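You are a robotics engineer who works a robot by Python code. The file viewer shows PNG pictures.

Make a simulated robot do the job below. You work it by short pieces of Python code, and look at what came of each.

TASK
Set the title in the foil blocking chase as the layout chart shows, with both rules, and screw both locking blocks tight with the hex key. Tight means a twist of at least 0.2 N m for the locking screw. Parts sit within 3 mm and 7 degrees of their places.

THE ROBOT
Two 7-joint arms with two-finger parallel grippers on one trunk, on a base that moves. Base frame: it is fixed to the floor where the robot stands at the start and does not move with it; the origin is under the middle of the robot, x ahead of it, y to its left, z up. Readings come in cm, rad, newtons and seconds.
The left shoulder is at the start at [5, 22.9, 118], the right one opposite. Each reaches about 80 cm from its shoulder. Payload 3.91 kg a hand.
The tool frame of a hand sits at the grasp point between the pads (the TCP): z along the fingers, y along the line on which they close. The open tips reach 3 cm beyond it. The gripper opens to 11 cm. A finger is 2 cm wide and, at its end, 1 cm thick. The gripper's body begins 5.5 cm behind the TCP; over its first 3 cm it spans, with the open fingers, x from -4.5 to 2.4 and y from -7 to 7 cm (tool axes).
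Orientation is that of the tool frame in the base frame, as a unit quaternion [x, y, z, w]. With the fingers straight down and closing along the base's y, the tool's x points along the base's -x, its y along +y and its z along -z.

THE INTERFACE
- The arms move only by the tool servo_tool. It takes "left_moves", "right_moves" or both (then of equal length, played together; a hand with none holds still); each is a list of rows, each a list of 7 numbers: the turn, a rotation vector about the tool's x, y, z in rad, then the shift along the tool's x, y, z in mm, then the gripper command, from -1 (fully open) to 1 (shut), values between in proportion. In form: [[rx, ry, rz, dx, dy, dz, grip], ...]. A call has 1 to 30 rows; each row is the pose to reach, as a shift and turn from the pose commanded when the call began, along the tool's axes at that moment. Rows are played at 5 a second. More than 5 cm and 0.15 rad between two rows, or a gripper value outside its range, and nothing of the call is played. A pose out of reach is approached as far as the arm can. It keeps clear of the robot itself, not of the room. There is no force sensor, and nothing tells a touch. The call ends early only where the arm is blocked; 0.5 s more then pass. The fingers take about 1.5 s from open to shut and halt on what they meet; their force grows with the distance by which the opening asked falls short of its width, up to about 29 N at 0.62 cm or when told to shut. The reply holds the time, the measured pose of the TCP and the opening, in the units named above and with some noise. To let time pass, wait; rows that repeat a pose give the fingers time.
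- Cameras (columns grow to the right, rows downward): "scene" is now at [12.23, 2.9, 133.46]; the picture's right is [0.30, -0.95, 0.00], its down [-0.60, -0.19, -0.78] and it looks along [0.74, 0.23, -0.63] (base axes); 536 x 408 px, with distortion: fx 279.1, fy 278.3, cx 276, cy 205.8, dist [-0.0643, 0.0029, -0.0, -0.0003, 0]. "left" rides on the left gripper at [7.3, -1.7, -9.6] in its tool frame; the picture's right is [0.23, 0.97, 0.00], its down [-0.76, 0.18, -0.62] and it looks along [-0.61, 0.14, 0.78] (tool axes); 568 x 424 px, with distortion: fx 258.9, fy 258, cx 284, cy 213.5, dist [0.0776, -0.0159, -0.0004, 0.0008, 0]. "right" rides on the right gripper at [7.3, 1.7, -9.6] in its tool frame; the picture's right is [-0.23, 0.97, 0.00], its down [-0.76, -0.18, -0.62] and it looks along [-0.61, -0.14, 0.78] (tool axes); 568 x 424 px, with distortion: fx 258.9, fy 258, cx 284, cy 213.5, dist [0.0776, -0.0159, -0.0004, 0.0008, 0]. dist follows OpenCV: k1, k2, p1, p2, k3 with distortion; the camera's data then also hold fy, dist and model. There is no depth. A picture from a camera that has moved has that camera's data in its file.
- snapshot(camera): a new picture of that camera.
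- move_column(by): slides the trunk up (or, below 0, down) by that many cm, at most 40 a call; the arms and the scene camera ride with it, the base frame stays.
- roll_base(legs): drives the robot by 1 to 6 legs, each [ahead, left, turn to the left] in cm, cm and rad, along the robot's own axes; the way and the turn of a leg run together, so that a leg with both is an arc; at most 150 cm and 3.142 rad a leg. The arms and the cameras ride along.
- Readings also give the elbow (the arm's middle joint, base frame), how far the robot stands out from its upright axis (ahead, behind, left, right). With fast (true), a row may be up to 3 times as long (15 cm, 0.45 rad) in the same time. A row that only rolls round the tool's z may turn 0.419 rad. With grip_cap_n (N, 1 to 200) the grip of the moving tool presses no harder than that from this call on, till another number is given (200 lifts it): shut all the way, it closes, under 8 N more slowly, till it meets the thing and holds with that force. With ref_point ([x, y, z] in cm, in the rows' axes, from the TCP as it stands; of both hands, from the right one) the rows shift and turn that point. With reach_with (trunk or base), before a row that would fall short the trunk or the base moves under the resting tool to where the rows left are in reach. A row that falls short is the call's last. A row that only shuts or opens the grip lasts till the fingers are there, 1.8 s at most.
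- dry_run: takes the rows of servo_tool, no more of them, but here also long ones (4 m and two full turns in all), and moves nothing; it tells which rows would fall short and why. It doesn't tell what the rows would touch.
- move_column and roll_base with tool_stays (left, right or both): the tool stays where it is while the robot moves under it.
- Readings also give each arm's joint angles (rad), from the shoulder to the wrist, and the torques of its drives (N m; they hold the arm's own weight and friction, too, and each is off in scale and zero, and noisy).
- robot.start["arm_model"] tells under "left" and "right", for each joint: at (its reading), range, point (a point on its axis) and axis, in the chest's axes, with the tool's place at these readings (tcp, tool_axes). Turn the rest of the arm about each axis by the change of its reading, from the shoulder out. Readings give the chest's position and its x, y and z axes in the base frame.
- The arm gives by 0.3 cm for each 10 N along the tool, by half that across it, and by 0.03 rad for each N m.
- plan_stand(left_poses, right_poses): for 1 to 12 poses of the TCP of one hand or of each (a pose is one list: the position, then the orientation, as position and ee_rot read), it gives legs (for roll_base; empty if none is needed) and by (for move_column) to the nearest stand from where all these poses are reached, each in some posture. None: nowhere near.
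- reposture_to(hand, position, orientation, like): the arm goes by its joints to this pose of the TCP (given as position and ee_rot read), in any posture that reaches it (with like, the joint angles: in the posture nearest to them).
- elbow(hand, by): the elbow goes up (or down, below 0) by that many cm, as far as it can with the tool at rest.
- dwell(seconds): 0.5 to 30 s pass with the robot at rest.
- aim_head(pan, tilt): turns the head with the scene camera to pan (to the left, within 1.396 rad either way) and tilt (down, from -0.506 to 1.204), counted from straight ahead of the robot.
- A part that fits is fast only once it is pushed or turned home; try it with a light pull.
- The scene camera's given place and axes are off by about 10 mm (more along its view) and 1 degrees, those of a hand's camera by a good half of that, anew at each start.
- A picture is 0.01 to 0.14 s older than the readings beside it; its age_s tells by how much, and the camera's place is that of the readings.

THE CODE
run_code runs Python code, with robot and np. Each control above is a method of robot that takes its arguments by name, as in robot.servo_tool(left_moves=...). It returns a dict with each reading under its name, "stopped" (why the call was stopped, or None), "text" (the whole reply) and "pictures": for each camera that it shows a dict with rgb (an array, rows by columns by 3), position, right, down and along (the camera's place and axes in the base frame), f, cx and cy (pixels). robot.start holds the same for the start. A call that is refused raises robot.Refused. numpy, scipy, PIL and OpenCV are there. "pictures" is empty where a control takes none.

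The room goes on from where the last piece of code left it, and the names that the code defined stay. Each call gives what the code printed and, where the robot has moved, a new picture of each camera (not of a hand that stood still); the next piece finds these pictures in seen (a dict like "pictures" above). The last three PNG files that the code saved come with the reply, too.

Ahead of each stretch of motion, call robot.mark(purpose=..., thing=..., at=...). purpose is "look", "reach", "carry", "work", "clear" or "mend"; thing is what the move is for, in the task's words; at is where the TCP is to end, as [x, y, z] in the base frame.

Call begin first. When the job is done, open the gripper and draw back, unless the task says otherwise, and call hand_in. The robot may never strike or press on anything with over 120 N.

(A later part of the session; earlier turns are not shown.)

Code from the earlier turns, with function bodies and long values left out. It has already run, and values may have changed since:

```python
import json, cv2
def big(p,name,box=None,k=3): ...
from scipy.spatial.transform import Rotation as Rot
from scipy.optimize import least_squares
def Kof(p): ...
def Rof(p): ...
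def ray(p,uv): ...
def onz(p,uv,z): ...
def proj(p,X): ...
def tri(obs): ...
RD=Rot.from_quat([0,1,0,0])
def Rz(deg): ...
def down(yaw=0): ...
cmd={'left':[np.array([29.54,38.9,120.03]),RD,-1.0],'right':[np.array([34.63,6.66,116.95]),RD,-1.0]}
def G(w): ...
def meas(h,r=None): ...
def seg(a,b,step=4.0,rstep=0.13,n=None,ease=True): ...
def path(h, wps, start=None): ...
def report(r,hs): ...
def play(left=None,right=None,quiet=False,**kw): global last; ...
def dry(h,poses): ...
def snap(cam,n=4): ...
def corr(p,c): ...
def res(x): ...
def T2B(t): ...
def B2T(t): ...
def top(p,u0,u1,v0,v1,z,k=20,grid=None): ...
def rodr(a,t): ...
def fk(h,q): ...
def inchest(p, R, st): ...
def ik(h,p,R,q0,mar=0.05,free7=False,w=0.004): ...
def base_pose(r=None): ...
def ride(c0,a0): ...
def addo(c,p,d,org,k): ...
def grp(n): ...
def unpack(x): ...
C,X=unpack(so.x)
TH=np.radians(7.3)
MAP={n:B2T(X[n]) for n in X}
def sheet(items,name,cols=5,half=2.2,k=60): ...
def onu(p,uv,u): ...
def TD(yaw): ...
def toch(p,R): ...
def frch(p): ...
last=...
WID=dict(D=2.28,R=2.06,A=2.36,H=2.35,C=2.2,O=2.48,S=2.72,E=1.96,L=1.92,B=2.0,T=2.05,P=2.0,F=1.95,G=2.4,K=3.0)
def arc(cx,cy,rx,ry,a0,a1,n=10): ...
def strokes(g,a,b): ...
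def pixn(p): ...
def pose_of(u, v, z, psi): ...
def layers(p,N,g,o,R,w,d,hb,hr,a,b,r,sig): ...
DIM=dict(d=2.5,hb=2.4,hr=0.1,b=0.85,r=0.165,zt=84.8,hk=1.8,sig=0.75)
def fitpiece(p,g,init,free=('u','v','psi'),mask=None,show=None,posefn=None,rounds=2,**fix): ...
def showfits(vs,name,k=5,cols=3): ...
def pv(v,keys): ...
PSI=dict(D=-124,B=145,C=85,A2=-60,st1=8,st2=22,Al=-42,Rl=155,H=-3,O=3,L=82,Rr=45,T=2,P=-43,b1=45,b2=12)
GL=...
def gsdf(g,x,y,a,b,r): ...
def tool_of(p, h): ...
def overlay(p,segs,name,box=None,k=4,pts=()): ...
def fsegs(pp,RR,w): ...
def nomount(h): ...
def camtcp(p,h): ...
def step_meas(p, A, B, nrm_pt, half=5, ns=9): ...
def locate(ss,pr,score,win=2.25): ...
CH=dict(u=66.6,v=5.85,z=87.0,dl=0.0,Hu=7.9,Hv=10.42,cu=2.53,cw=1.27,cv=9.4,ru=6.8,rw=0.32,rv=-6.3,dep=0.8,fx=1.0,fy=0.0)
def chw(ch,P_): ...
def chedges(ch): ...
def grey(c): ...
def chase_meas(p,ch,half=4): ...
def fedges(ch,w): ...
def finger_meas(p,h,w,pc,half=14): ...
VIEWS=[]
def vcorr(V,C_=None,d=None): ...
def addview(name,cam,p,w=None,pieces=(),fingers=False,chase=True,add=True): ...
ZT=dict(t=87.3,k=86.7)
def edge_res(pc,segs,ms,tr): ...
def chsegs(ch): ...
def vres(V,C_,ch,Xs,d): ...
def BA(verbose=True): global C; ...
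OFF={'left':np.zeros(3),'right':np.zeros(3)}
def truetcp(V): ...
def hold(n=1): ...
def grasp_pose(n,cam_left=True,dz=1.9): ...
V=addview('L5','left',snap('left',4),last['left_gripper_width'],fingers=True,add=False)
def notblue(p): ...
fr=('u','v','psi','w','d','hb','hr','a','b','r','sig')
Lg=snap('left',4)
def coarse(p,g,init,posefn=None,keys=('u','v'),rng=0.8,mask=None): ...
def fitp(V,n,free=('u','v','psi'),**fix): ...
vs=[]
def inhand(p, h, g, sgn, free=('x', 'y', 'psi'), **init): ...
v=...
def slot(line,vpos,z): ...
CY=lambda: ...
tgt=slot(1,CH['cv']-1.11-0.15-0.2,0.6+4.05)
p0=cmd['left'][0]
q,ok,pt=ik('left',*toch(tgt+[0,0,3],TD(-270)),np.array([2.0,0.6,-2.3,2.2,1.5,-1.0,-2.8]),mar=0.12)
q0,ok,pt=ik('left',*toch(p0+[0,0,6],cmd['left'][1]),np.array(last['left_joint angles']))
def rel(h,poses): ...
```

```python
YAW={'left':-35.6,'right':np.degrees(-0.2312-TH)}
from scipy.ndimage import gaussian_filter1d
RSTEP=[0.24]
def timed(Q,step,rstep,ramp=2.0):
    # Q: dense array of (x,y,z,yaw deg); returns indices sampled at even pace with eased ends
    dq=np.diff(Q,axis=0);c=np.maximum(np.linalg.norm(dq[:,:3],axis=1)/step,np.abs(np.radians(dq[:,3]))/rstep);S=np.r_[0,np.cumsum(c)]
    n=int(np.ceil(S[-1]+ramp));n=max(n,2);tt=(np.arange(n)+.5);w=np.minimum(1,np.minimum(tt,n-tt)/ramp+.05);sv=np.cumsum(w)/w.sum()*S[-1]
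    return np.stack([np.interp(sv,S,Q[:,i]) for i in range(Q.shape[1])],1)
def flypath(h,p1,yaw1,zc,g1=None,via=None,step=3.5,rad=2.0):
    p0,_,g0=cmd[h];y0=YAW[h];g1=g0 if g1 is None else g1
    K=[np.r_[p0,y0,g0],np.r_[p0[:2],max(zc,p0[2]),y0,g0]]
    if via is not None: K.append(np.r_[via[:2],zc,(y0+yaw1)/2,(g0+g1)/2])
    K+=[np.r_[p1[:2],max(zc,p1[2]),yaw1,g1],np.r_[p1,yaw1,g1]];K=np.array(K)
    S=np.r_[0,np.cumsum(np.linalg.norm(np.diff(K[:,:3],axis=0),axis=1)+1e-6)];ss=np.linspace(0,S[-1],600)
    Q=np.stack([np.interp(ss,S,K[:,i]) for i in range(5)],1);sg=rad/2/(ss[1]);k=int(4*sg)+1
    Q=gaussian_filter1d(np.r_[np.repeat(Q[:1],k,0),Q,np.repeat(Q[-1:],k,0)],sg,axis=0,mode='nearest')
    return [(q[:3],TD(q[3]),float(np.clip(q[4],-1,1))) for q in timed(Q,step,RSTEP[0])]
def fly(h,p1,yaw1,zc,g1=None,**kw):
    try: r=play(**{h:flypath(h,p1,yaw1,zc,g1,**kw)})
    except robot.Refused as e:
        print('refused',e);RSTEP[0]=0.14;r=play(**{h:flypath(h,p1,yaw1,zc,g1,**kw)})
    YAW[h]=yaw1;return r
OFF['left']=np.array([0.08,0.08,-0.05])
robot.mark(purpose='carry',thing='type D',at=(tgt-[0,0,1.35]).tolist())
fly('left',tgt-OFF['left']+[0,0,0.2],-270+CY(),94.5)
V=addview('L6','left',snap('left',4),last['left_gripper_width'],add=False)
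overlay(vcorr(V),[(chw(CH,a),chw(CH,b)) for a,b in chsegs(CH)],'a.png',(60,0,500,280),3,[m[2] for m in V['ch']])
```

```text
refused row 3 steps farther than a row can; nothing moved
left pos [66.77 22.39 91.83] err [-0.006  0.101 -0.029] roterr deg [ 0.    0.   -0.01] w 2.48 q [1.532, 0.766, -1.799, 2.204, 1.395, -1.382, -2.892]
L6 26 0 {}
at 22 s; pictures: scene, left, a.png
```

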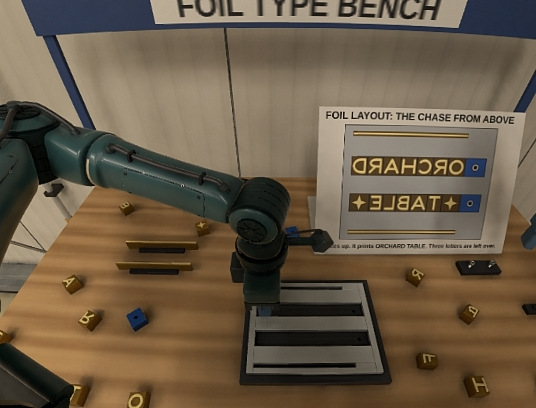

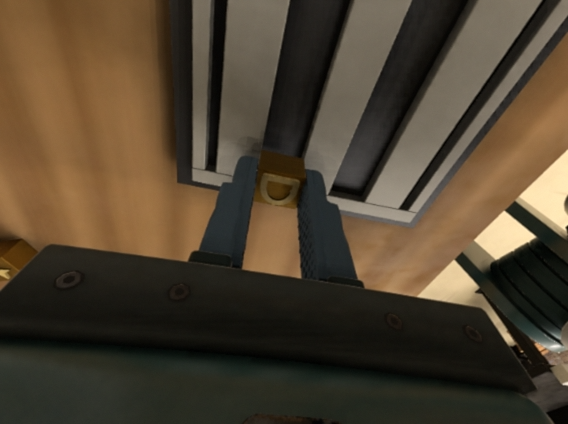

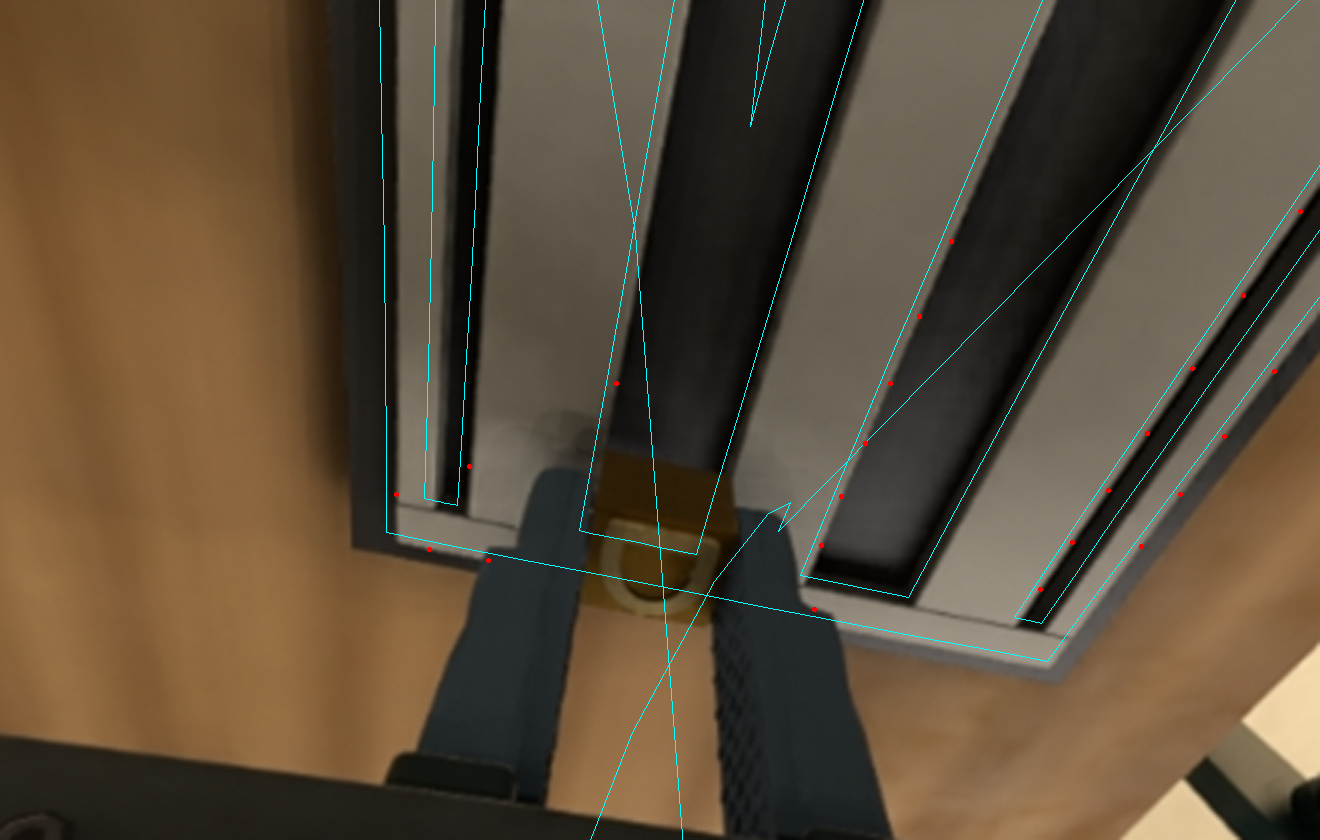

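```python
_proj=proj
def inview(p,P_):
    Y=(np.array(P_).reshape(-1,3)-p['position'])@Rof(p);return (Y[:,2]>1)&((Y[:,0]**2+Y[:,1]**2)<2.0*Y[:,2]**2)
def chsegs(ch):
    E=chedges(ch)[:,:2];T_=np.concatenate([E,np.zeros(E.shape[:2]+(1,))],-1);return np.r_[T_,T_-[0,0,ch['dep']]]
def chase_meas(p,ch,half=4):
    out=[];E=chedges(ch);p=dict(p);p['f32']=p['rgb'].astype(np.float32)
    for i,(A,B,n) in enumerate(E):
        Ln=np.linalg.norm(B-A);k=max(1,int((Ln-.5)/0.8));mg=min(.3,Ln*.3)/Ln;ts=np.linspace(mg,1-mg,k+1)
        for t0,t1 in zip(ts[:-1],ts[1:]):
            a,b=A+(B-A)*t0,A+(B-A)*t1;m=(a+b)/2;Pm=chw(ch,[*m,0])
            if not inview(p,Pm)[0]: continue
            u0=proj(p,Pm);tt=proj(p,chw(ch,[*b,0]))-u0;nn=np.array([-tt[1],tt[0]])/np.linalg.norm(tt)
            if (proj(p,chw(ch,[*(m+.1*n),0]))-u0)@nn<0: nn=-nn
            ww=(proj(p,Pm-[0,0,ch['dep']])-u0)@nn;z=0;idx=i;lo=0.55
            if ww>0.4:
                if n[0]<0 and i in(5,9) and ww>3: z=-ch['dep'];idx=i+len(E)
                elif (n[0]>0 or n[1]<0) and ww>2.5 and i>=4: lo=0.36
                else: continue
            r=step_meas(p,chw(ch,[*a,z]),chw(ch,[*b,z]),chw(ch,[*(m+.1*n),z]),half)
            if r is None: continue
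            uv,nn,ss,pr=r;e,s0,c=locate(ss,pr,-pr.sum(1))
            if (grey(c[0]) or (z<0 and c[0][0]>35 and .6<c[0][2]/c[0][0]<1.1)) and c[1].max()<lo*c[0][0] and e<0.07*(c[0]-c[1]).mean()+.5 and np.ptp(c[1])<10: out.append((idx,(t0+t1)/2,uv+nn*s0,nn))
    return out
def locview(V,halves=(8,4,3),sp=0.3,sr=0.005):
    for hf in halves:
        V['ch']=chase_meas(vcorr(V),CH,hf);sg=chsegs(CH)
        f=lambda d:np.r_[edge_res(vcorr(V,None,d),sg,V['ch'],lambda P_:chw(CH,P_))/0.3,d[:3]/sp,d[3:]/sr]
        so=least_squares(f,V['d'],loss='cauchy' if hf<8 else 'soft_l1',f_scale=1.5,x_scale=[1,1,1,.1,.1,.1]);V['d']=so.x
    r=so.fun[:-6]*.3;V['ch']=[m for m,e in zip(V['ch'],r) if abs(e)<1.2];V['sd']=np.sqrt(np.diag(np.linalg.pinv(so.jac.T@so.jac)))
    print('loc n',len(r),'rms %.2f'%np.sqrt(np.mean(r[abs(r)<1.2]**2)),'out',(abs(r)>=1.2).sum(),'d',V['d'][:3],np.degrees(V['d'][3:]).round(2),'sd',V['sd'][:3])
def chover(V,name,box=(60,0,500,280),k=3,extra=()):
    pc=vcorr(V);sg=[]
    for a,b in chsegs(CH)[:20]:
        Q=chw(CH,np.linspace(a,b,21));ok=inview(pc,Q);sg+=[(Q[i],Q[i+1]) for i in range(20) if ok[i] and ok[i+1]]
    q=dict(pc);q['rgb']=(255*(pc['rgb']/255.)**0.7).astype(np.uint8)
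    overlay(q,sg+list(extra),name,box,k,[m[2] for m in V['ch']])
def w2ch(P_):
    t=B2T(P_)-[CH['u'],CH['v'],CH['z']];c,s_=np.cos(CH['dl']),np.sin(CH['dl']);return np.array([c*t[0]+s_*t[1],-s_*t[0]+c*t[1],t[2]])
locview(V);VIEWS.append(V)
for W in VIEWS[:-1]: W['ch']=chase_meas(vcorr(W),CH,3)
def vres(V,C_,ch,Xs,d):
    pc=vcorr(V,C_,d);r=[]
    for n,uv in V['pts'].items(): r+=list((proj(pc,Xs[n])-uv)/0.25)
    r+=list(edge_res(pc,chsegs(ch),V['ch'],lambda P_:chw(ch,P_))/0.35)
    if V['fi']:
        pp,RR=camtcp(V['p'],V['cam']);r+=list(edge_res(corr(V['p'],C_[V['cam']]),fedges(ch,V['w']),V['fi'],lambda P_:pp+RR.apply(P_))/0.6)
    return np.r_[r,d[:3]/0.12,d[3:]/(0.002)]
BA();locview(V,(3,));chover(V,'a.png');print('tcp in chase',w2ch(truetcp(V)[0]),'cmd',w2ch(cmd['left'][0]),'read',w2ch(meas('left')[0]),'cam',w2ch(V['c']))
```

```text
loc n 71 rms 0.20 out 0 d [ 0.219 -0.257  0.066] [ 0.04 -0.2   0.14] sd [0.011 0.023 0.013]
L0 d [-0.027  0.004  0.05 ] [ 0.04 -0.02 -0.04] rms 0.20 max 0.4
R0 d [0.069 0.022 0.012] [-0.04  0.02 -0.06] rms 0.29 max 1.7
R1 d [-0.099  0.022 -0.024] [0.   0.   0.03] rms 0.23 max 0.8
S1 d [-0.031 -0.005 -0.001] [ 0.01  0.01 -0.  ] rms 0.25 max 1.3
S2 d [-0.031 -0.035  0.013] [ 0.02  0.01 -0.03] rms 0.16 max 0.5
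S3 d [ 0.09   0.051 -0.006] [-0.04 -0.    0.04] rms 0.35 max 0.9
L3 d [-0.064 -0.101  0.021] [-0.03 -0.01  0.01] rms 0.26 max 0.8
R3 d [-0.034  0.084 -0.054] [0.02 0.02 0.04] rms 0.20 max 0.7
L4 d [-0.08   0.056 -0.082] [0.02 0.02 0.  ] rms 0.27 max 0.7
L5 d [ 0.117 -0.016  0.029] [-0.01  0.    0.  ] rms 0.41 max 1.1
L6 d [ 0.117 -0.093  0.035] [ 0.03 -0.09  0.07] rms 0.34 max 1.0
scene [-0.298 -0.435  0.805 -0.023 -0.008 -0.01 ] +- [0.138 0.141 0.123 0.002 0.002 0.002]
left [ 0.32  -0.095 -0.196 -0.009  0.001 -0.005] +- [0.033 0.06  0.071 0.002 0.002 0.001]
right [-0.582 -0.043  0.144  0.019 -0.007 -0.002] +- [0.04  0.066 0.069 0.003 0.002 0.002]
{'u': '66.579~0.080', 'v': '5.829~0.060', 'z': '86.999~0.093', 'dl': '0.003~0.002', 'Hu': '7.819~0.016', 'Hv': '10.416~0.019', 'cu': '2.507~0.006', 'cw': '1.306~0.006', 'cv': '9.402~0.023', 'ru': '6.737~0.013', 'rw': '0.356~0.006', 'rv': '-6.353~0.055', 'dep': '0.723~0.034', 'fx': '0.939~0.064', 'fy': '0.054~0.024'} {'t': np.float64(87.12785932434821), 'k': np.float64(86.33455412984853)} 0.09199644884435756 cost 35.18219968808248 701
loc n 72 rms 0.10 out 0 d [ 0.113 -0.096  0.04 ] [ 0.04 -0.13  0.08] sd [0.01  0.021 0.012]
tcp in chase [2.58  7.736 4.931] cmd [2.509 7.788 4.861] read [2.516 7.889 4.831] cam [2.481 7.845 4.891]
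at 22 s; pictures: a.png
```

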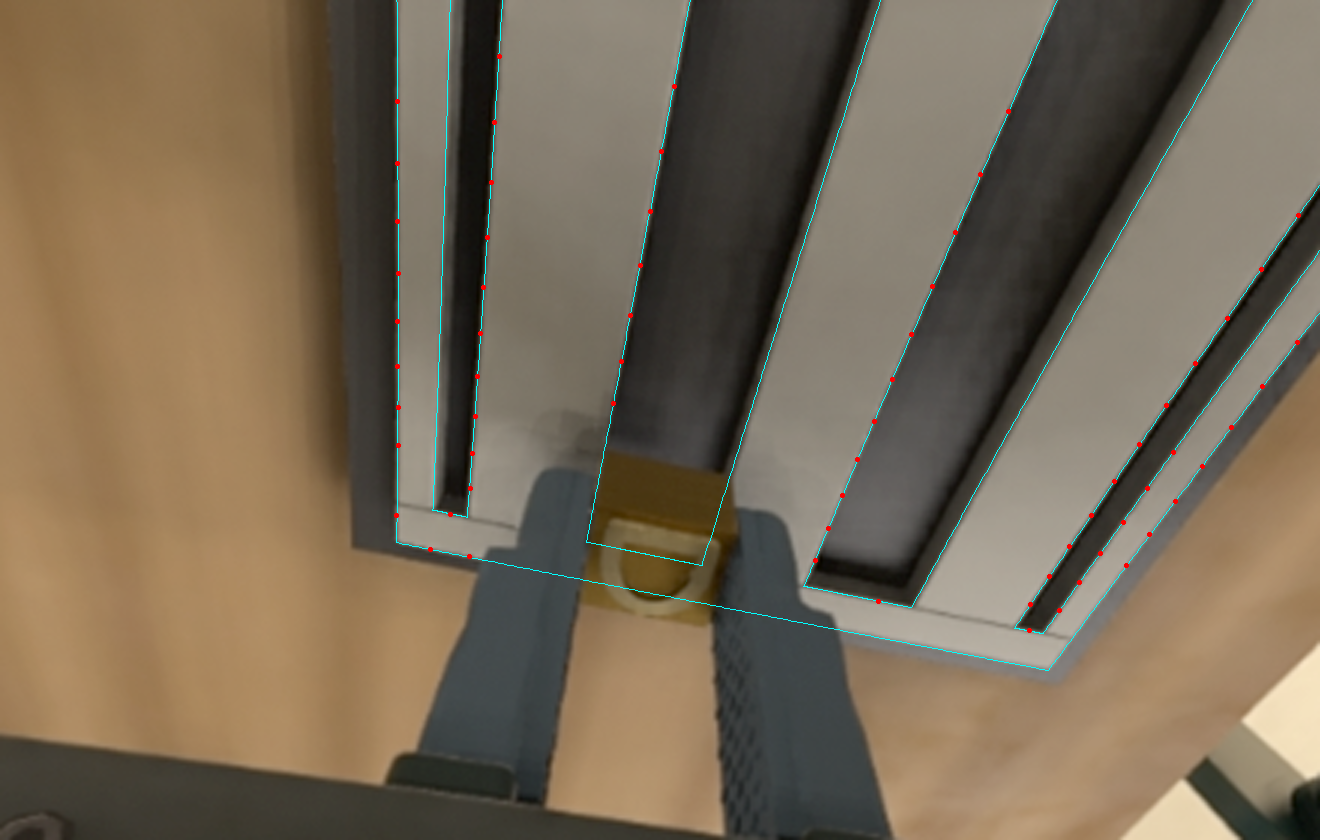

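```python
_fp=fitpiece
ih=inhand(Lg,'left','D',-1,('x','y','psi','w'),z=4.1);print(pv(ih,('x','y','z','psi','w')))
ih2=inhand(V['p'],'left','D',-1,('x','y','psi'),z=4.1,w=ih['w']);print(pv(ih2,('x','y','z','psi','w')))
def piece_in_chase(V,ih):
    pp,RR=truetcp(V);P_=w2ch(pp+RR.apply([ih['x'],ih['y'],ih['z']]));e=Rot.from_euler('z',-TH-CH['dl'])*RR
    ya=e.apply([0,1,0]);za=e.apply([0,0,1])
    return P_,(np.degrees(np.arctan2(ya[1],ya[0]))+90)%180-90,np.degrees(za[:2])
def chvec(d): return chw(CH,d)-chw(CH,[0,0,0])
def nudge(h,d,n=2,g=None,dyaw=0,quiet=True):
    YAW[h]+=dyaw
    return play(**{h:path(h,[(cmd[h][0]+chvec(d),Rz(dyaw)*cmd[h][1],g,dict(n=n))])},quiet=quiet)
def look(h,name='x',n=3):
    V=addview(name,h,snap(h,n),last[h+'_gripper_width'],add=False,chase=False);V['cmd']=cmd[h][0].copy();V['read']=meas(h)[0];locview(V)
    print('  tcp',w2ch(truetcp(V)[0]),'cmd',w2ch(cmd[h][0]),'read',w2ch(meas(h)[0]),'cam',w2ch(V['c']));return V
Pc,ya,ti=piece_in_chase(V,ih);print(Pc,ya,ti)
nudge('left',[CH['cu']-Pc[0],(CH['cv']-ih['w']/2-0.17)-Pc[1],0.2-Pc[2]],2)
V=look('left');print(piece_in_chase(V,ih));chover(V,'a.png',(180,80,400,260),5)
```

```text
x=-0.103 y=0.012 z=4.100 psi=0.342 w=2.189 rms=10.053
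x=-0.107 y=0.026 z=4.100 psi=-1.016 w=2.189 rms=9.556
[2.574 7.85  0.831] 0.01484843770703037 [0.064 0.158]
x 0 0 {}
loc n 61 rms 0.10 out 0 d [ 0.094 -0.222  0.111] [ 0.04 -0.11  0.  ] sd [0.009 0.023 0.013]
  tcp [2.579 8.08  4.297] cmd [2.442 8.076 4.23 ] read [2.445 8.201 4.251] cam [2.515 8.312 4.186]
(array([2.571, 8.192, 0.197]), np.float64(0.08220757519927702), array([0.041, 0.127]))
at 22 s; pictures: scene, left, a.png
```

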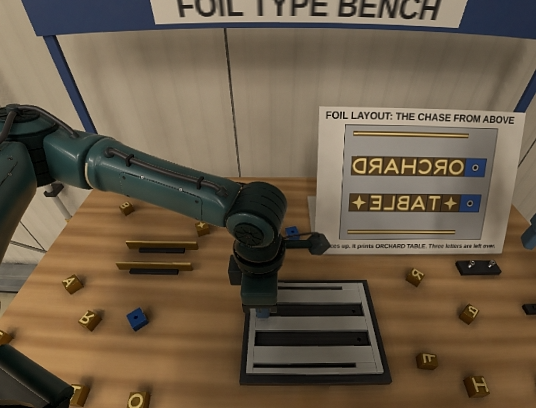

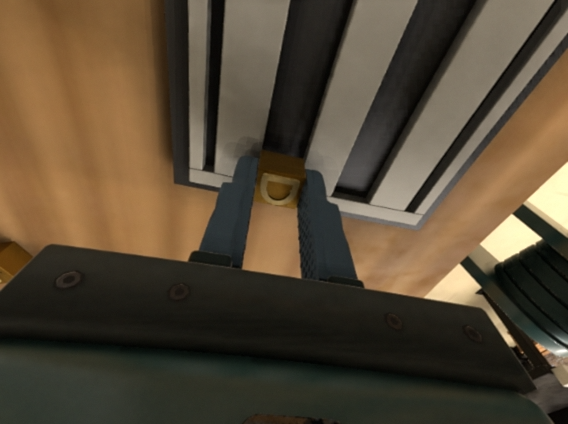

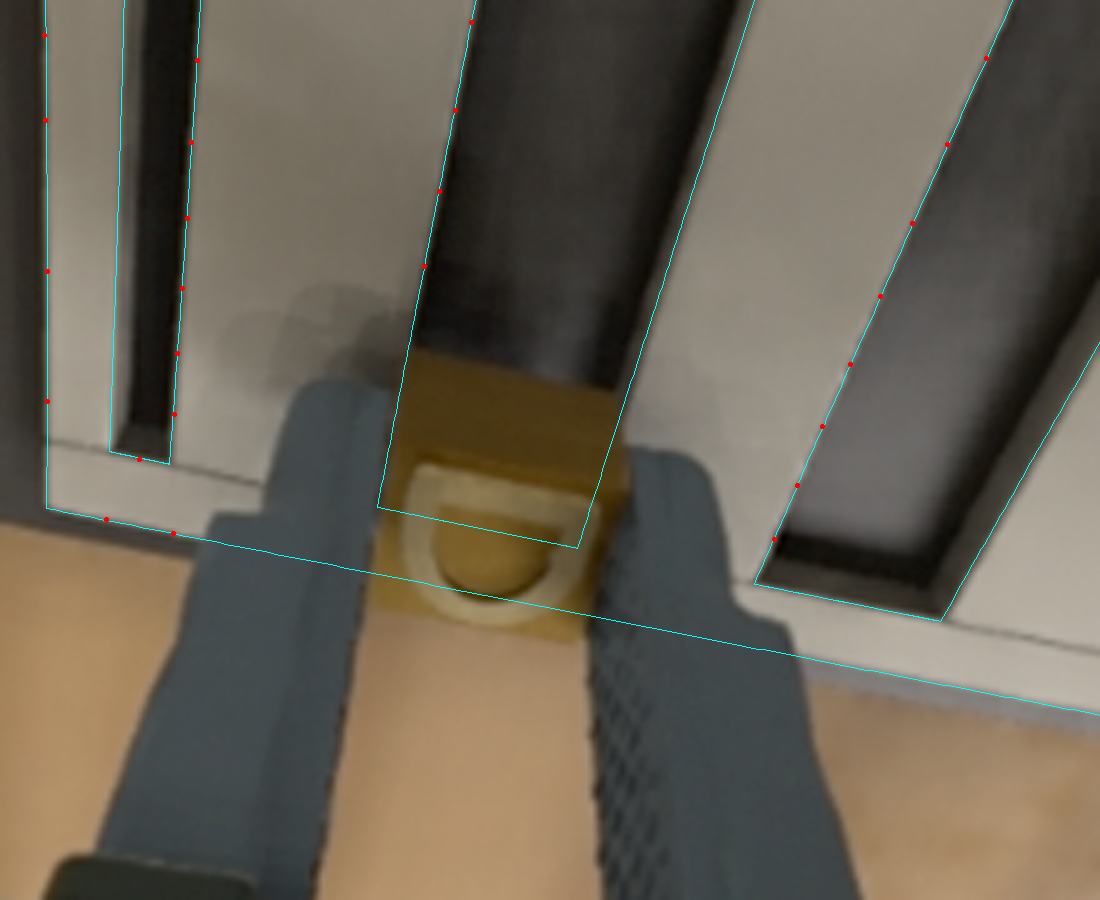

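```python
Pc,ya,ti=piece_in_chase(V,ih)
p=cmd['left'][0];d1=chvec([CH['cu']-Pc[0],0,-0.1]);
play(left=path('left',[(p+d1,None,None,dict(n=1)),(p+d1-[0,0,0.4],None,None,dict(n=2))]),quiet=True)
V=look('left');print(piece_in_chase(V,ih),last['left_joint torques']);chover(V,'a.png',(180,80,400,260),5)
```

```text
x 0 0 {}
loc n 69 rms 0.11 out 0 d [ 0.041 -0.152 -0.051] [ 0.12 -0.14 -0.01] sd [0.009 0.019 0.011]
  tcp [2.55  8.088 4.11 ] cmd [2.379 8.076 3.73 ] read [2.509 8.223 4.131] cam [2.529 8.244 4.16 ]
(array([2.569, 8.196, 0.01 ]), np.float64(0.13910561342368055), array([0.44 , 0.082])) [7.17, -0.7, 5.91, 1.17, -0.04, 0.33, 0.02]
at 23 s; pictures: scene, a.png
```

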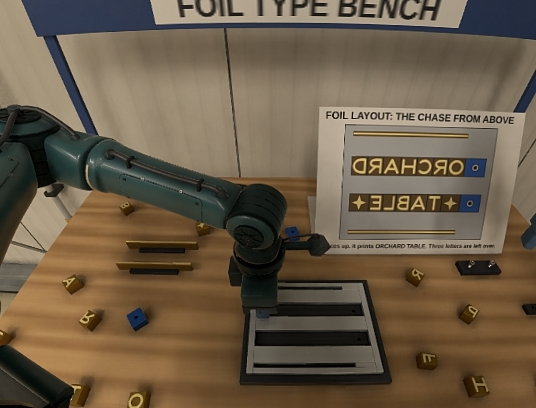

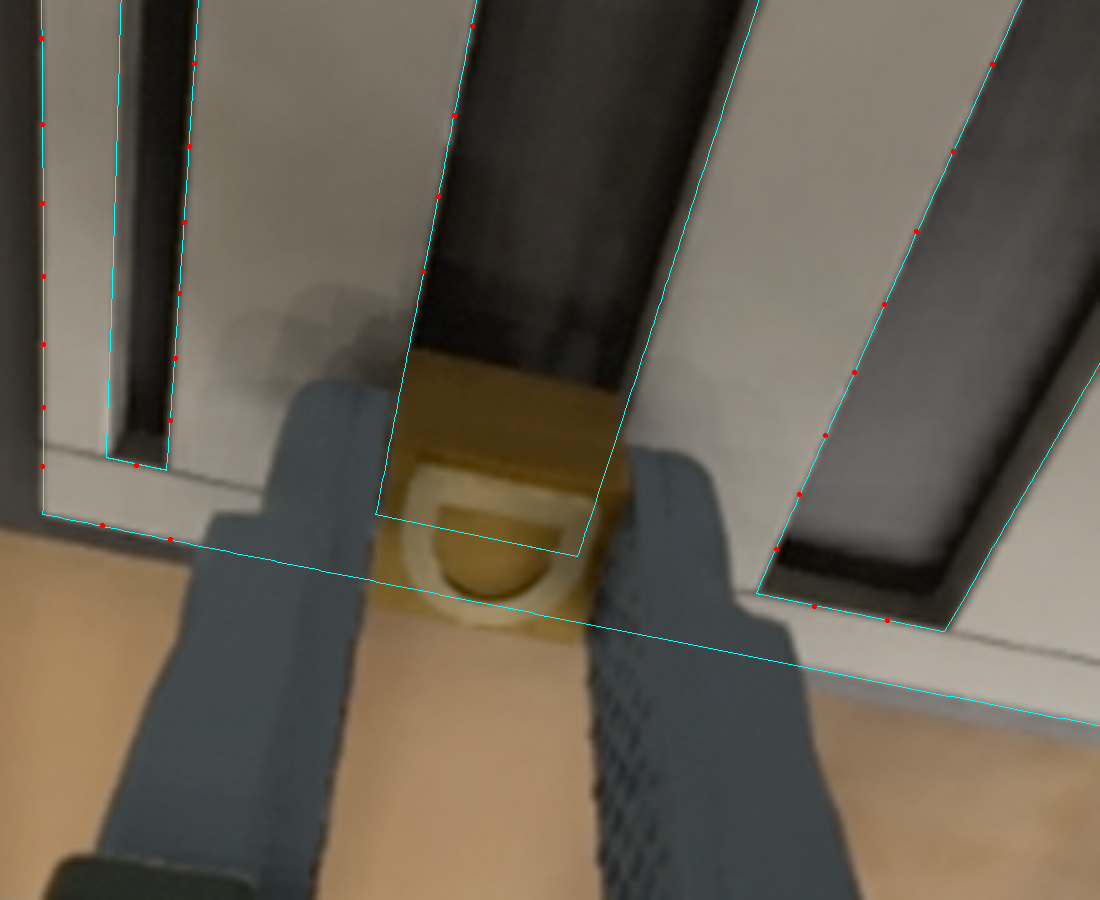

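```python
nudge('left',[-0.03,0,0.18],2)
V=look('left');print(piece_in_chase(V,ih),last['left_joint torques'])
```

```text
x 0 0 {}
loc n 62 rms 0.11 out 0 d [ 0.045 -0.15  -0.049] [ 0.18 -0.15  0.02] sd [0.009 0.022 0.012]
  tcp [2.543 8.081 4.114] cmd [2.349 8.076 3.91 ] read [2.498 8.214 4.131] cam [2.517 8.235 4.163]
(array([2.559, 8.194, 0.014]), np.float64(0.170754953152084), array([0.394, 0.146])) [9.14, 0.17, 7.74, 1.57, 0.33, 0.18, -0.03]
at 24 s; pictures: scene
```

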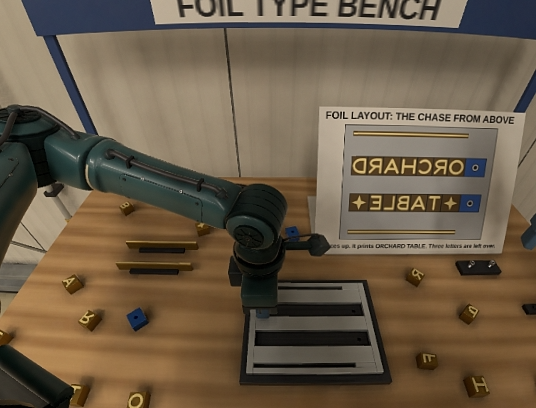

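```python
nudge('left',[-0.03,-0.03,0.13],2)
V=look('left');print(piece_in_chase(V,ih),last['left_joint torques'])
big(V['p'],'a.png',(230,120,330,220),10)
```

```text
x 0 0 {}
loc n 60 rms 0.10 out 0 d [ 0.212 -0.148  0.01 ] [ 0.12 -0.03 -0.06] sd [0.009 0.021 0.012]
  tcp [2.464 8.008 3.999] cmd [2.319 8.046 4.04 ] read [2.359 8.081 3.941] cam [2.273 8.182 3.989]
(array([ 2.466,  8.125, -0.101]), np.float64(0.09387307982783), array([0.195, 0.202])) [10.08, -0.69, 8.42, 2.5, 0.37, 0.12, 0.06]
at 25 s; pictures: scene, a.png
```

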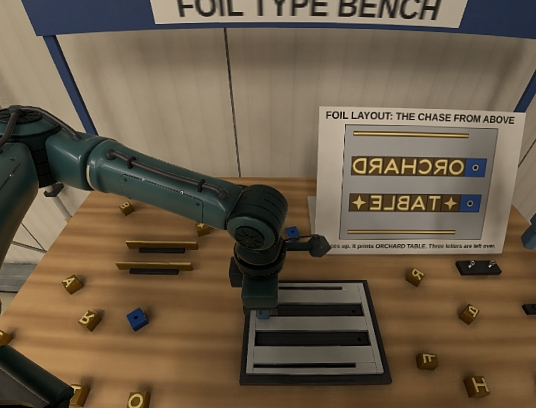

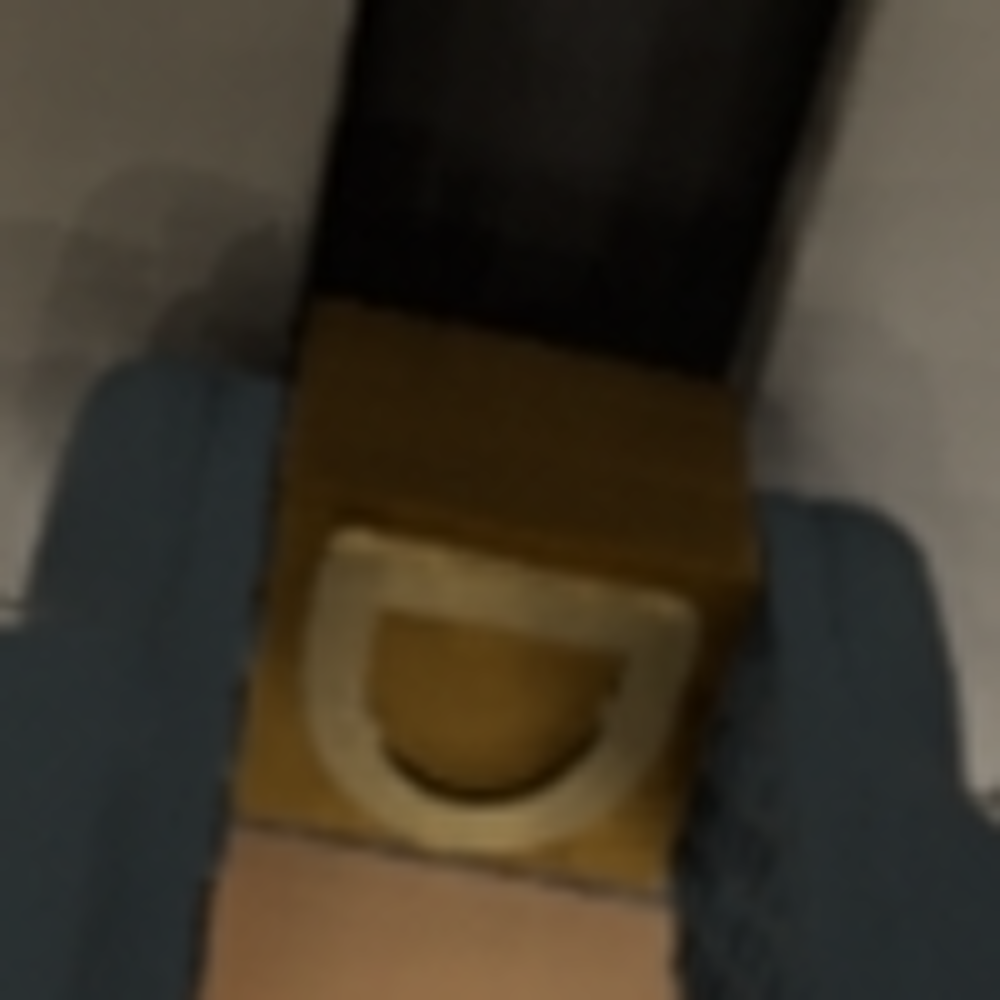

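```python
nudge('left',[0.05,0,-0.75],3)
V=look('left');Pc,ya,ti=piece_in_chase(V,ih);print(Pc,ya,ti,last['left_joint torques'])
nudge('left',[0,0.28,0],2)
V=look('left');Pc,ya,ti=piece_in_chase(V,ih);print(Pc,ya,ti,last['left_joint torques'])
ih2=inhand(V['p'],'left','D',-1,('x','y','psi'),z=4.1,w=ih['w']);print(pv(ih2,('x','y','z','psi','w')))
big(V['p'],'a.png',(180,80,400,260),5)
```

```text
x 0 0 {}
loc n 67 rms 0.13 out 0 d [ 0.081 -0.231  0.168] [ 0.01 -0.09 -0.05] sd [0.007 0.018 0.01 ]
  tcp [2.47  7.995 3.318] cmd [2.369 8.046 3.29 ] read [2.495 8.043 3.361] cam [2.419 8.234 3.15 ]
[ 2.468  8.108 -0.782] 0.049909186285731266 [0.136 0.148] [8.81, -0.46, 7.63, 1.1, 0.1, 0.16, -0.04]
x 0 0 {}
loc n 60 rms 0.12 out 0 d [ 0.087 -0.186 -0.001] [ 0.04 -0.17 -0.06] sd [0.008 0.019 0.011]
  tcp [2.472 8.182 3.319] cmd [2.369 8.326 3.29 ] read [2.425 8.274 3.311] cam [2.409 8.378 3.321]
[ 2.468  8.291 -0.78 ] 0.051630218555715146 [0.108 0.078] [9.79, 0.43, 7.71, 1.67, 0.11, -0.14, -0.06]
x=-0.143 y=0.044 z=4.100 psi=-2.761 w=2.189 rms=12.855
at 26 s; pictures: scene, left, a.png
```

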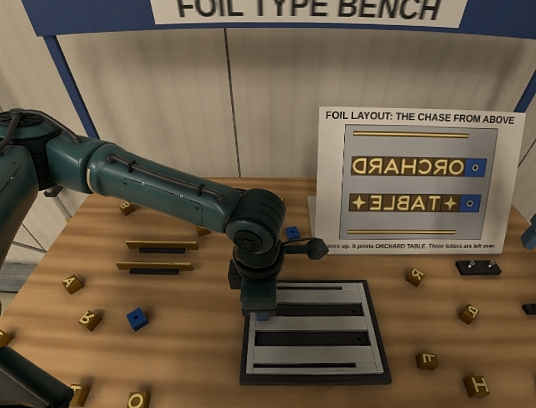

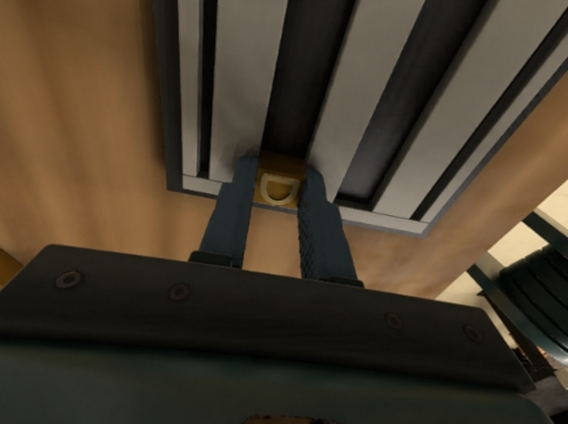

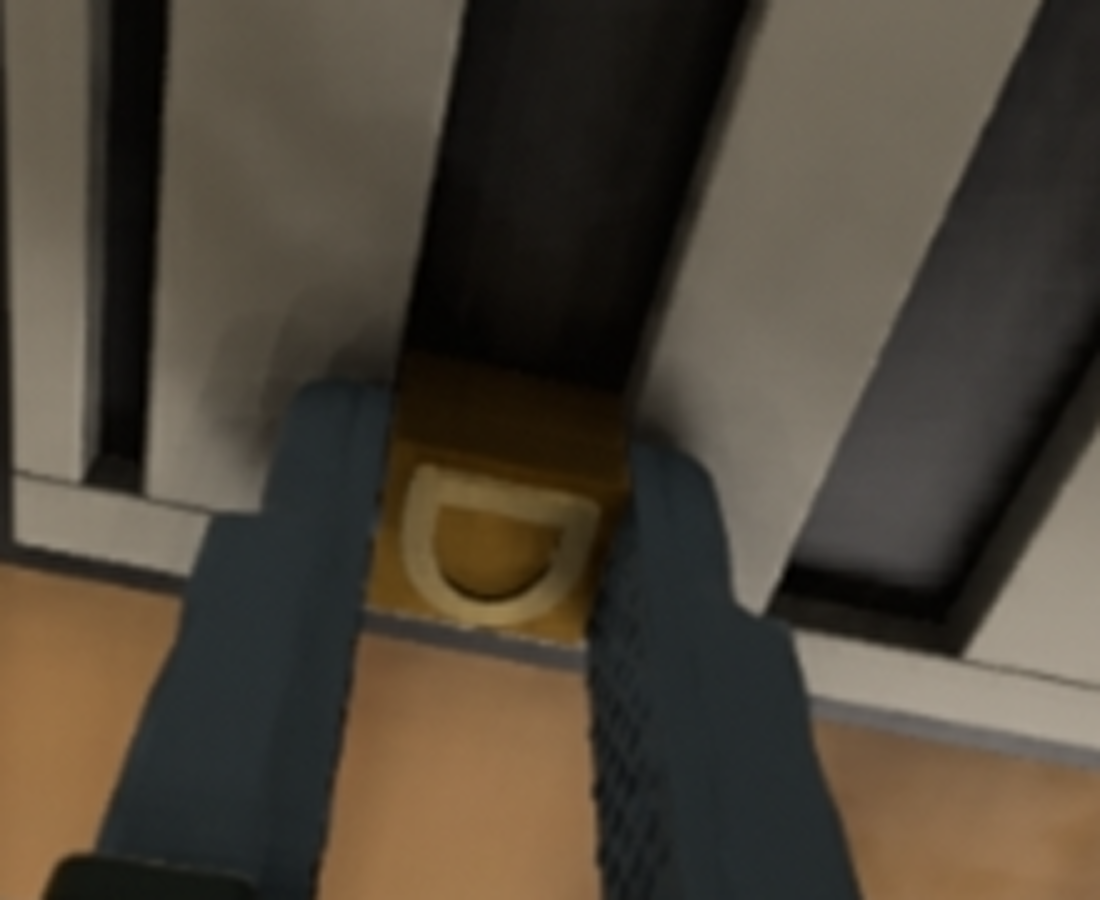

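```python
def release(h,w=3.7):
    return play(**{h:path(h,[(None,None,G(w),dict(n=1))])},quiet=True)
SET={}
def fitset(V,g,line,vpos,free=('u','v','psi'),mask=None,**kw):
    pc=vcorr(V);pf=lambda v:(chw(CH,[v['u'],v['v'],v['z']]),Rz(v['psi']+CY()+np.degrees(TH)-90))
    i0=dict(u=CH['cu']*line,v=vpos,z=-0.8,psi=0);i0.update(kw)
    m=notblue(pc) if g!='K' else None
    if mask is not None: m=mask if m is None else m&mask
    return fitpiece(pc,g,i0,free,mask=m,posefn=pf,rounds=1)
robot.mark(purpose='clear',thing='type D',at=(cmd['left'][0]+[0,0,4]).tolist())
release('left')
Va=look('left');big(Va['p'],'a.png',(180,80,400,260),5)
print(np.abs(Va['p']['rgb'][160:205,260:300].astype(int)-V['p']['rgb'][160:205,260:300]).mean())
gp,gR=grasp_pose('st1');OFF['left']=np.array([0.1,0.0,0.0])
pth=flypath('left',gp+[0,0,3.2]-OFF['left'],PSI['st1']-90,94,G(4.3));print(len(pth))
print(dry('left',pth[::3]+[pth[-1],(gp,gR,0)]))
```

```text
x 0 0 {}
loc n 65 rms 0.13 out 0 d [ 0.073 -0.245  0.001] [ 0.01 -0.07 -0.09] sd [0.008 0.019 0.011]
  tcp [2.472 8.23  3.207] cmd [2.369 8.326 3.29 ] read [2.525 8.271 3.181] cam [2.431 8.482 3.206]
9.957777777777778
27
every row is in reach
at 27 s; pictures: scene, left, a.png
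```

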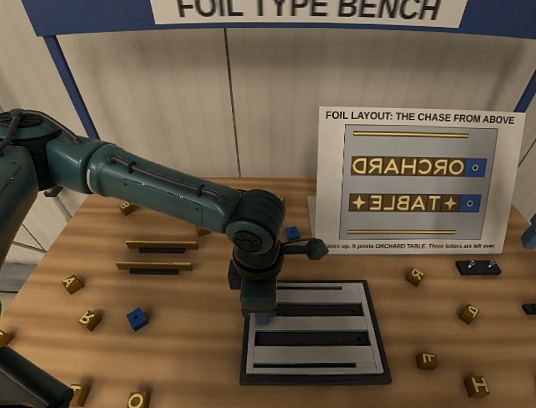

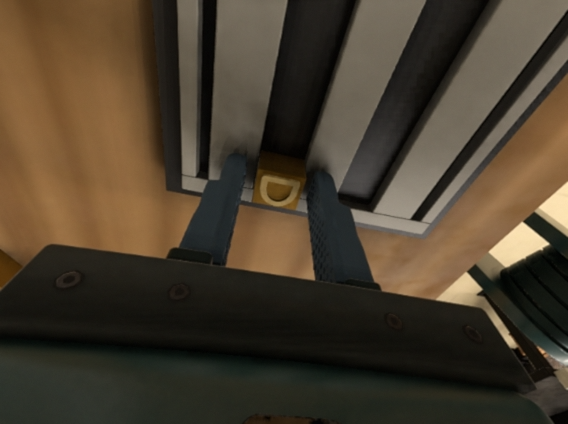

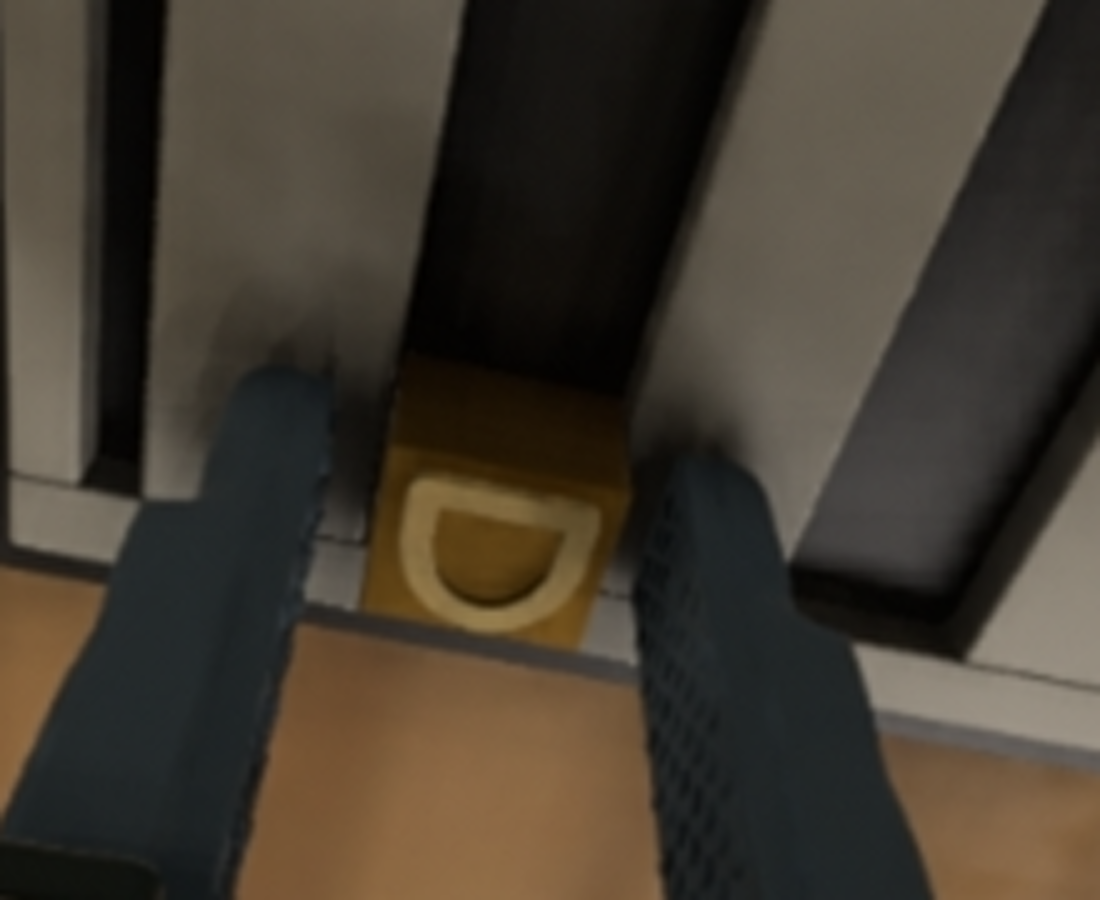

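```python
SET[1]=[('D',8.29,2.2)];SET[-1]=[]
def pre(h,n,yaw,via=None,zc=94,w=4.3,dz=1.9,up=3.2):
    gp,gR=grasp_pose(n,dz=dz);robot.mark(purpose='reach',thing=THING[n],at=gp.tolist())
    fly(h,gp+[0,0,up]-OFF[h],yaw,zc,G(w),via=via)
    return prelook(h,n)
def prelook(h,n,name='a.png'):
    V=addview(n+'pre',h,snap(h,4),last[h+'_gripper_width'],add=False,chase=False);V['cmd']=cmd[h][0].copy()
    # keep the height the command gives; the pictures' own height is noisy
    V['d'][2]=0.5*(cmd[h][0][2]+meas(h)[0][2])-V['c'][2]
    fr=('u','v','psi','w','d')+(('a','hb') if GL[n] not in 'SK' else ())
    v0=fitp(V,n,fr);print(n,pv(v0,fr));v=fitp(V,n,w=v0['w'],a=v0['a']);print(n,pv(v,('u','v','psi')),'map',MAP[n]);V['fit']=v;showfits([v0],name,6)
    return V
THING=dict(D='type D',st1='type star',st2='type star',Rl='type R',Rr='type R',Al='type A',A2='type A',H='type H',C='type C',O='type O',E='type E',L='type L',B='type B',T='type T',b1='locking block',b2='locking block')
DIM['zt']=ZT['t']-2.2
V=pre('left','st1',PSI['st1']-90)
S4=snap('scene',4)
```

```text
left pos [96.84 51.03 92.1 ] err [ 0.11  -0.035 -0.128] roterr deg [-0.25  0.04 -0.16] w 4.23 q [1.497, 0.836, -1.705, 0.759, 1.677, -1.405, -1.105]
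st1pre 0 0 {}
st1 u=102.513 v=38.382 psi=10.739 w=2.666 d=2.511 rms=4.140
st1 u=102.513 v=38.383 psi=10.742 rms=4.161 map [102.533  38.347  87.128]
at 32 s; pictures: scene, left, a.png
```

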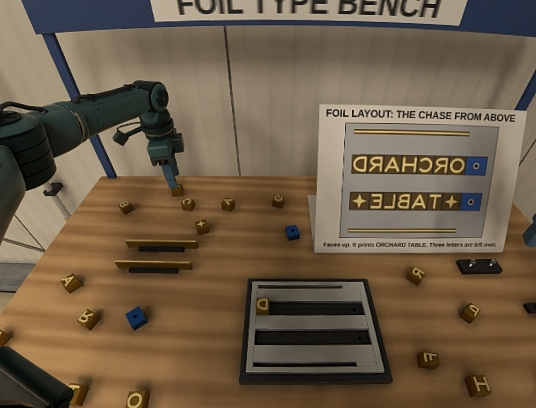

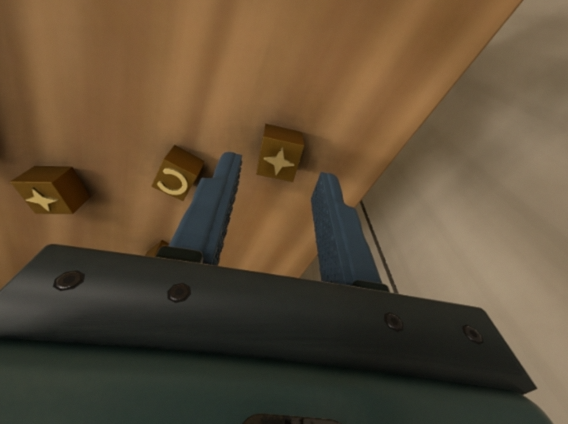

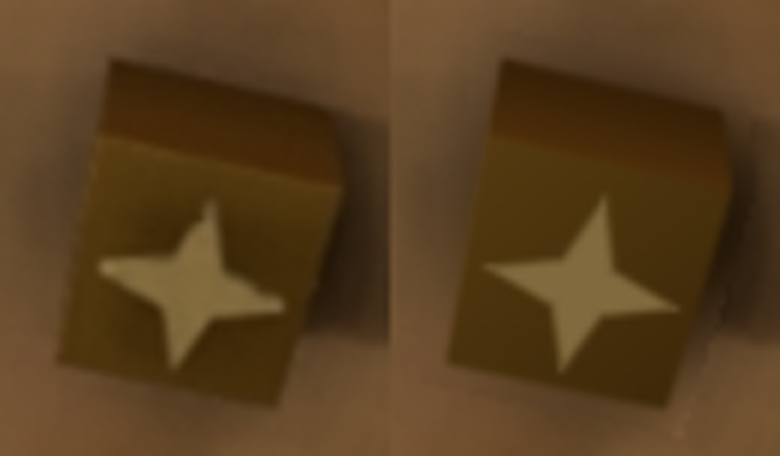

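```python
def grab(h,n,V,zin=4.1,w=4.0,shift=None):
    v=V['fit'];wd=v['w'];sh=max(0,1.25-wd/2) if shift is None else shift;a=np.radians(v['psi']-90)
    tg=T2B([v['u']+sh*np.cos(a),v['v']+sh*np.sin(a),DIM['zt']+zin]);d=tg-truetcp(V)[0]
    dy=(v['psi']-90-YAW[h]+90)%180-90;YAW[h]+=dy;p=cmd[h][0]
    play(**{h:path(h,[(p+d*[1,1,.35],TD(YAW[h]),G(w),dict(n=2,ease=False)),(p+d,None,None,dict(n=2)),(None,None,1.0,dict(n=1))])})
    Pg=snap(h,4);ih=inhand(Pg,h,GL[n],1,('x','y','psi'),z=zin,w=wd,a=v['a']);print('in hand',pv(ih,('x','y','z','psi','w')))
    ih['pic']=Pg;ih['name']=n
    return ih
def nextpos(line,w):
    edge=CH['cv']-0.01 if not SET[line] else SET[line][-1][1]-SET[line][-1][2]/2
    return edge-w/2
OFFC={'left':np.array([0.08,-0.03,0.05]),'right':np.array([0.,0,0])}  # true minus commanded, chase axes
def bring(h,ih,line,gap=0.18,zb=0.35,via=None,zc=94,yaw=-90):
    vt=nextpos(line,ih['w']);R=TD(yaw+CY());off=R.apply([ih['x'],ih['y'],ih['z']])
    robot.mark(purpose='carry',thing=THING[ih['name']],at=(slot(line,vt,-0.78)-off).tolist())
    fly(h,slot(line,vt-gap,zb)-off-chvec(OFFC[h]),yaw+CY(),zc,via=via)
    V=look(h);Pc,ya,ti=piece_in_chase(V,ih);print('piece',Pc,'want',CH['cu']*line,vt-gap,'yaw',ya,'tilt',ti,'true-cmd',w2ch(truetcp(V)[0])-w2ch(cmd[h][0]));return V
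ih=grab('left','st1',V);showfits([ih],'b.png',6)
assert abs(last['left_gripper_width']-2.48)<0.06
V=bring('left',ih,-1);chover(V,'a.png')
```

```text
left pos [96.76 50.93 89.15] err [ 0.024 -0.079  0.058] roterr deg [-0.25  0.04  0.1 ] w 2.51 q [1.429, 0.808, -1.689, 0.712, 1.679, -1.351, -1.126]
in hand x=0.035 y=0.001 z=4.100 psi=-0.001 w=2.666 rms=5.876
left pos [61.72 21.79 91.41] err [0.009 0.077 0.011] roterr deg [-0.25  0.07 -0.07] w 2.47 q [1.511, 0.723, -1.813, 2.344, 1.34, -1.398, 0.436]
x 0 0 {}
loc n 42 rms 0.13 out 0 d [0.1   0.06  0.083] [0.15 0.16 0.05] sd [0.024 0.019 0.023]
  tcp [-2.501  7.933  4.391] cmd [-2.588  7.874  4.4  ] read [-2.57   7.949  4.411] cam [-2.608  7.886  4.309]
piece [-2.514  7.953  0.291] want -2.507147770686143 7.8788107880404965 yaw -0.04689980105786162 tilt [-0.194 -0.214] true-cmd [ 0.087  0.059 -0.009]
at 38 s; pictures: scene, left, b.png, a.png
```

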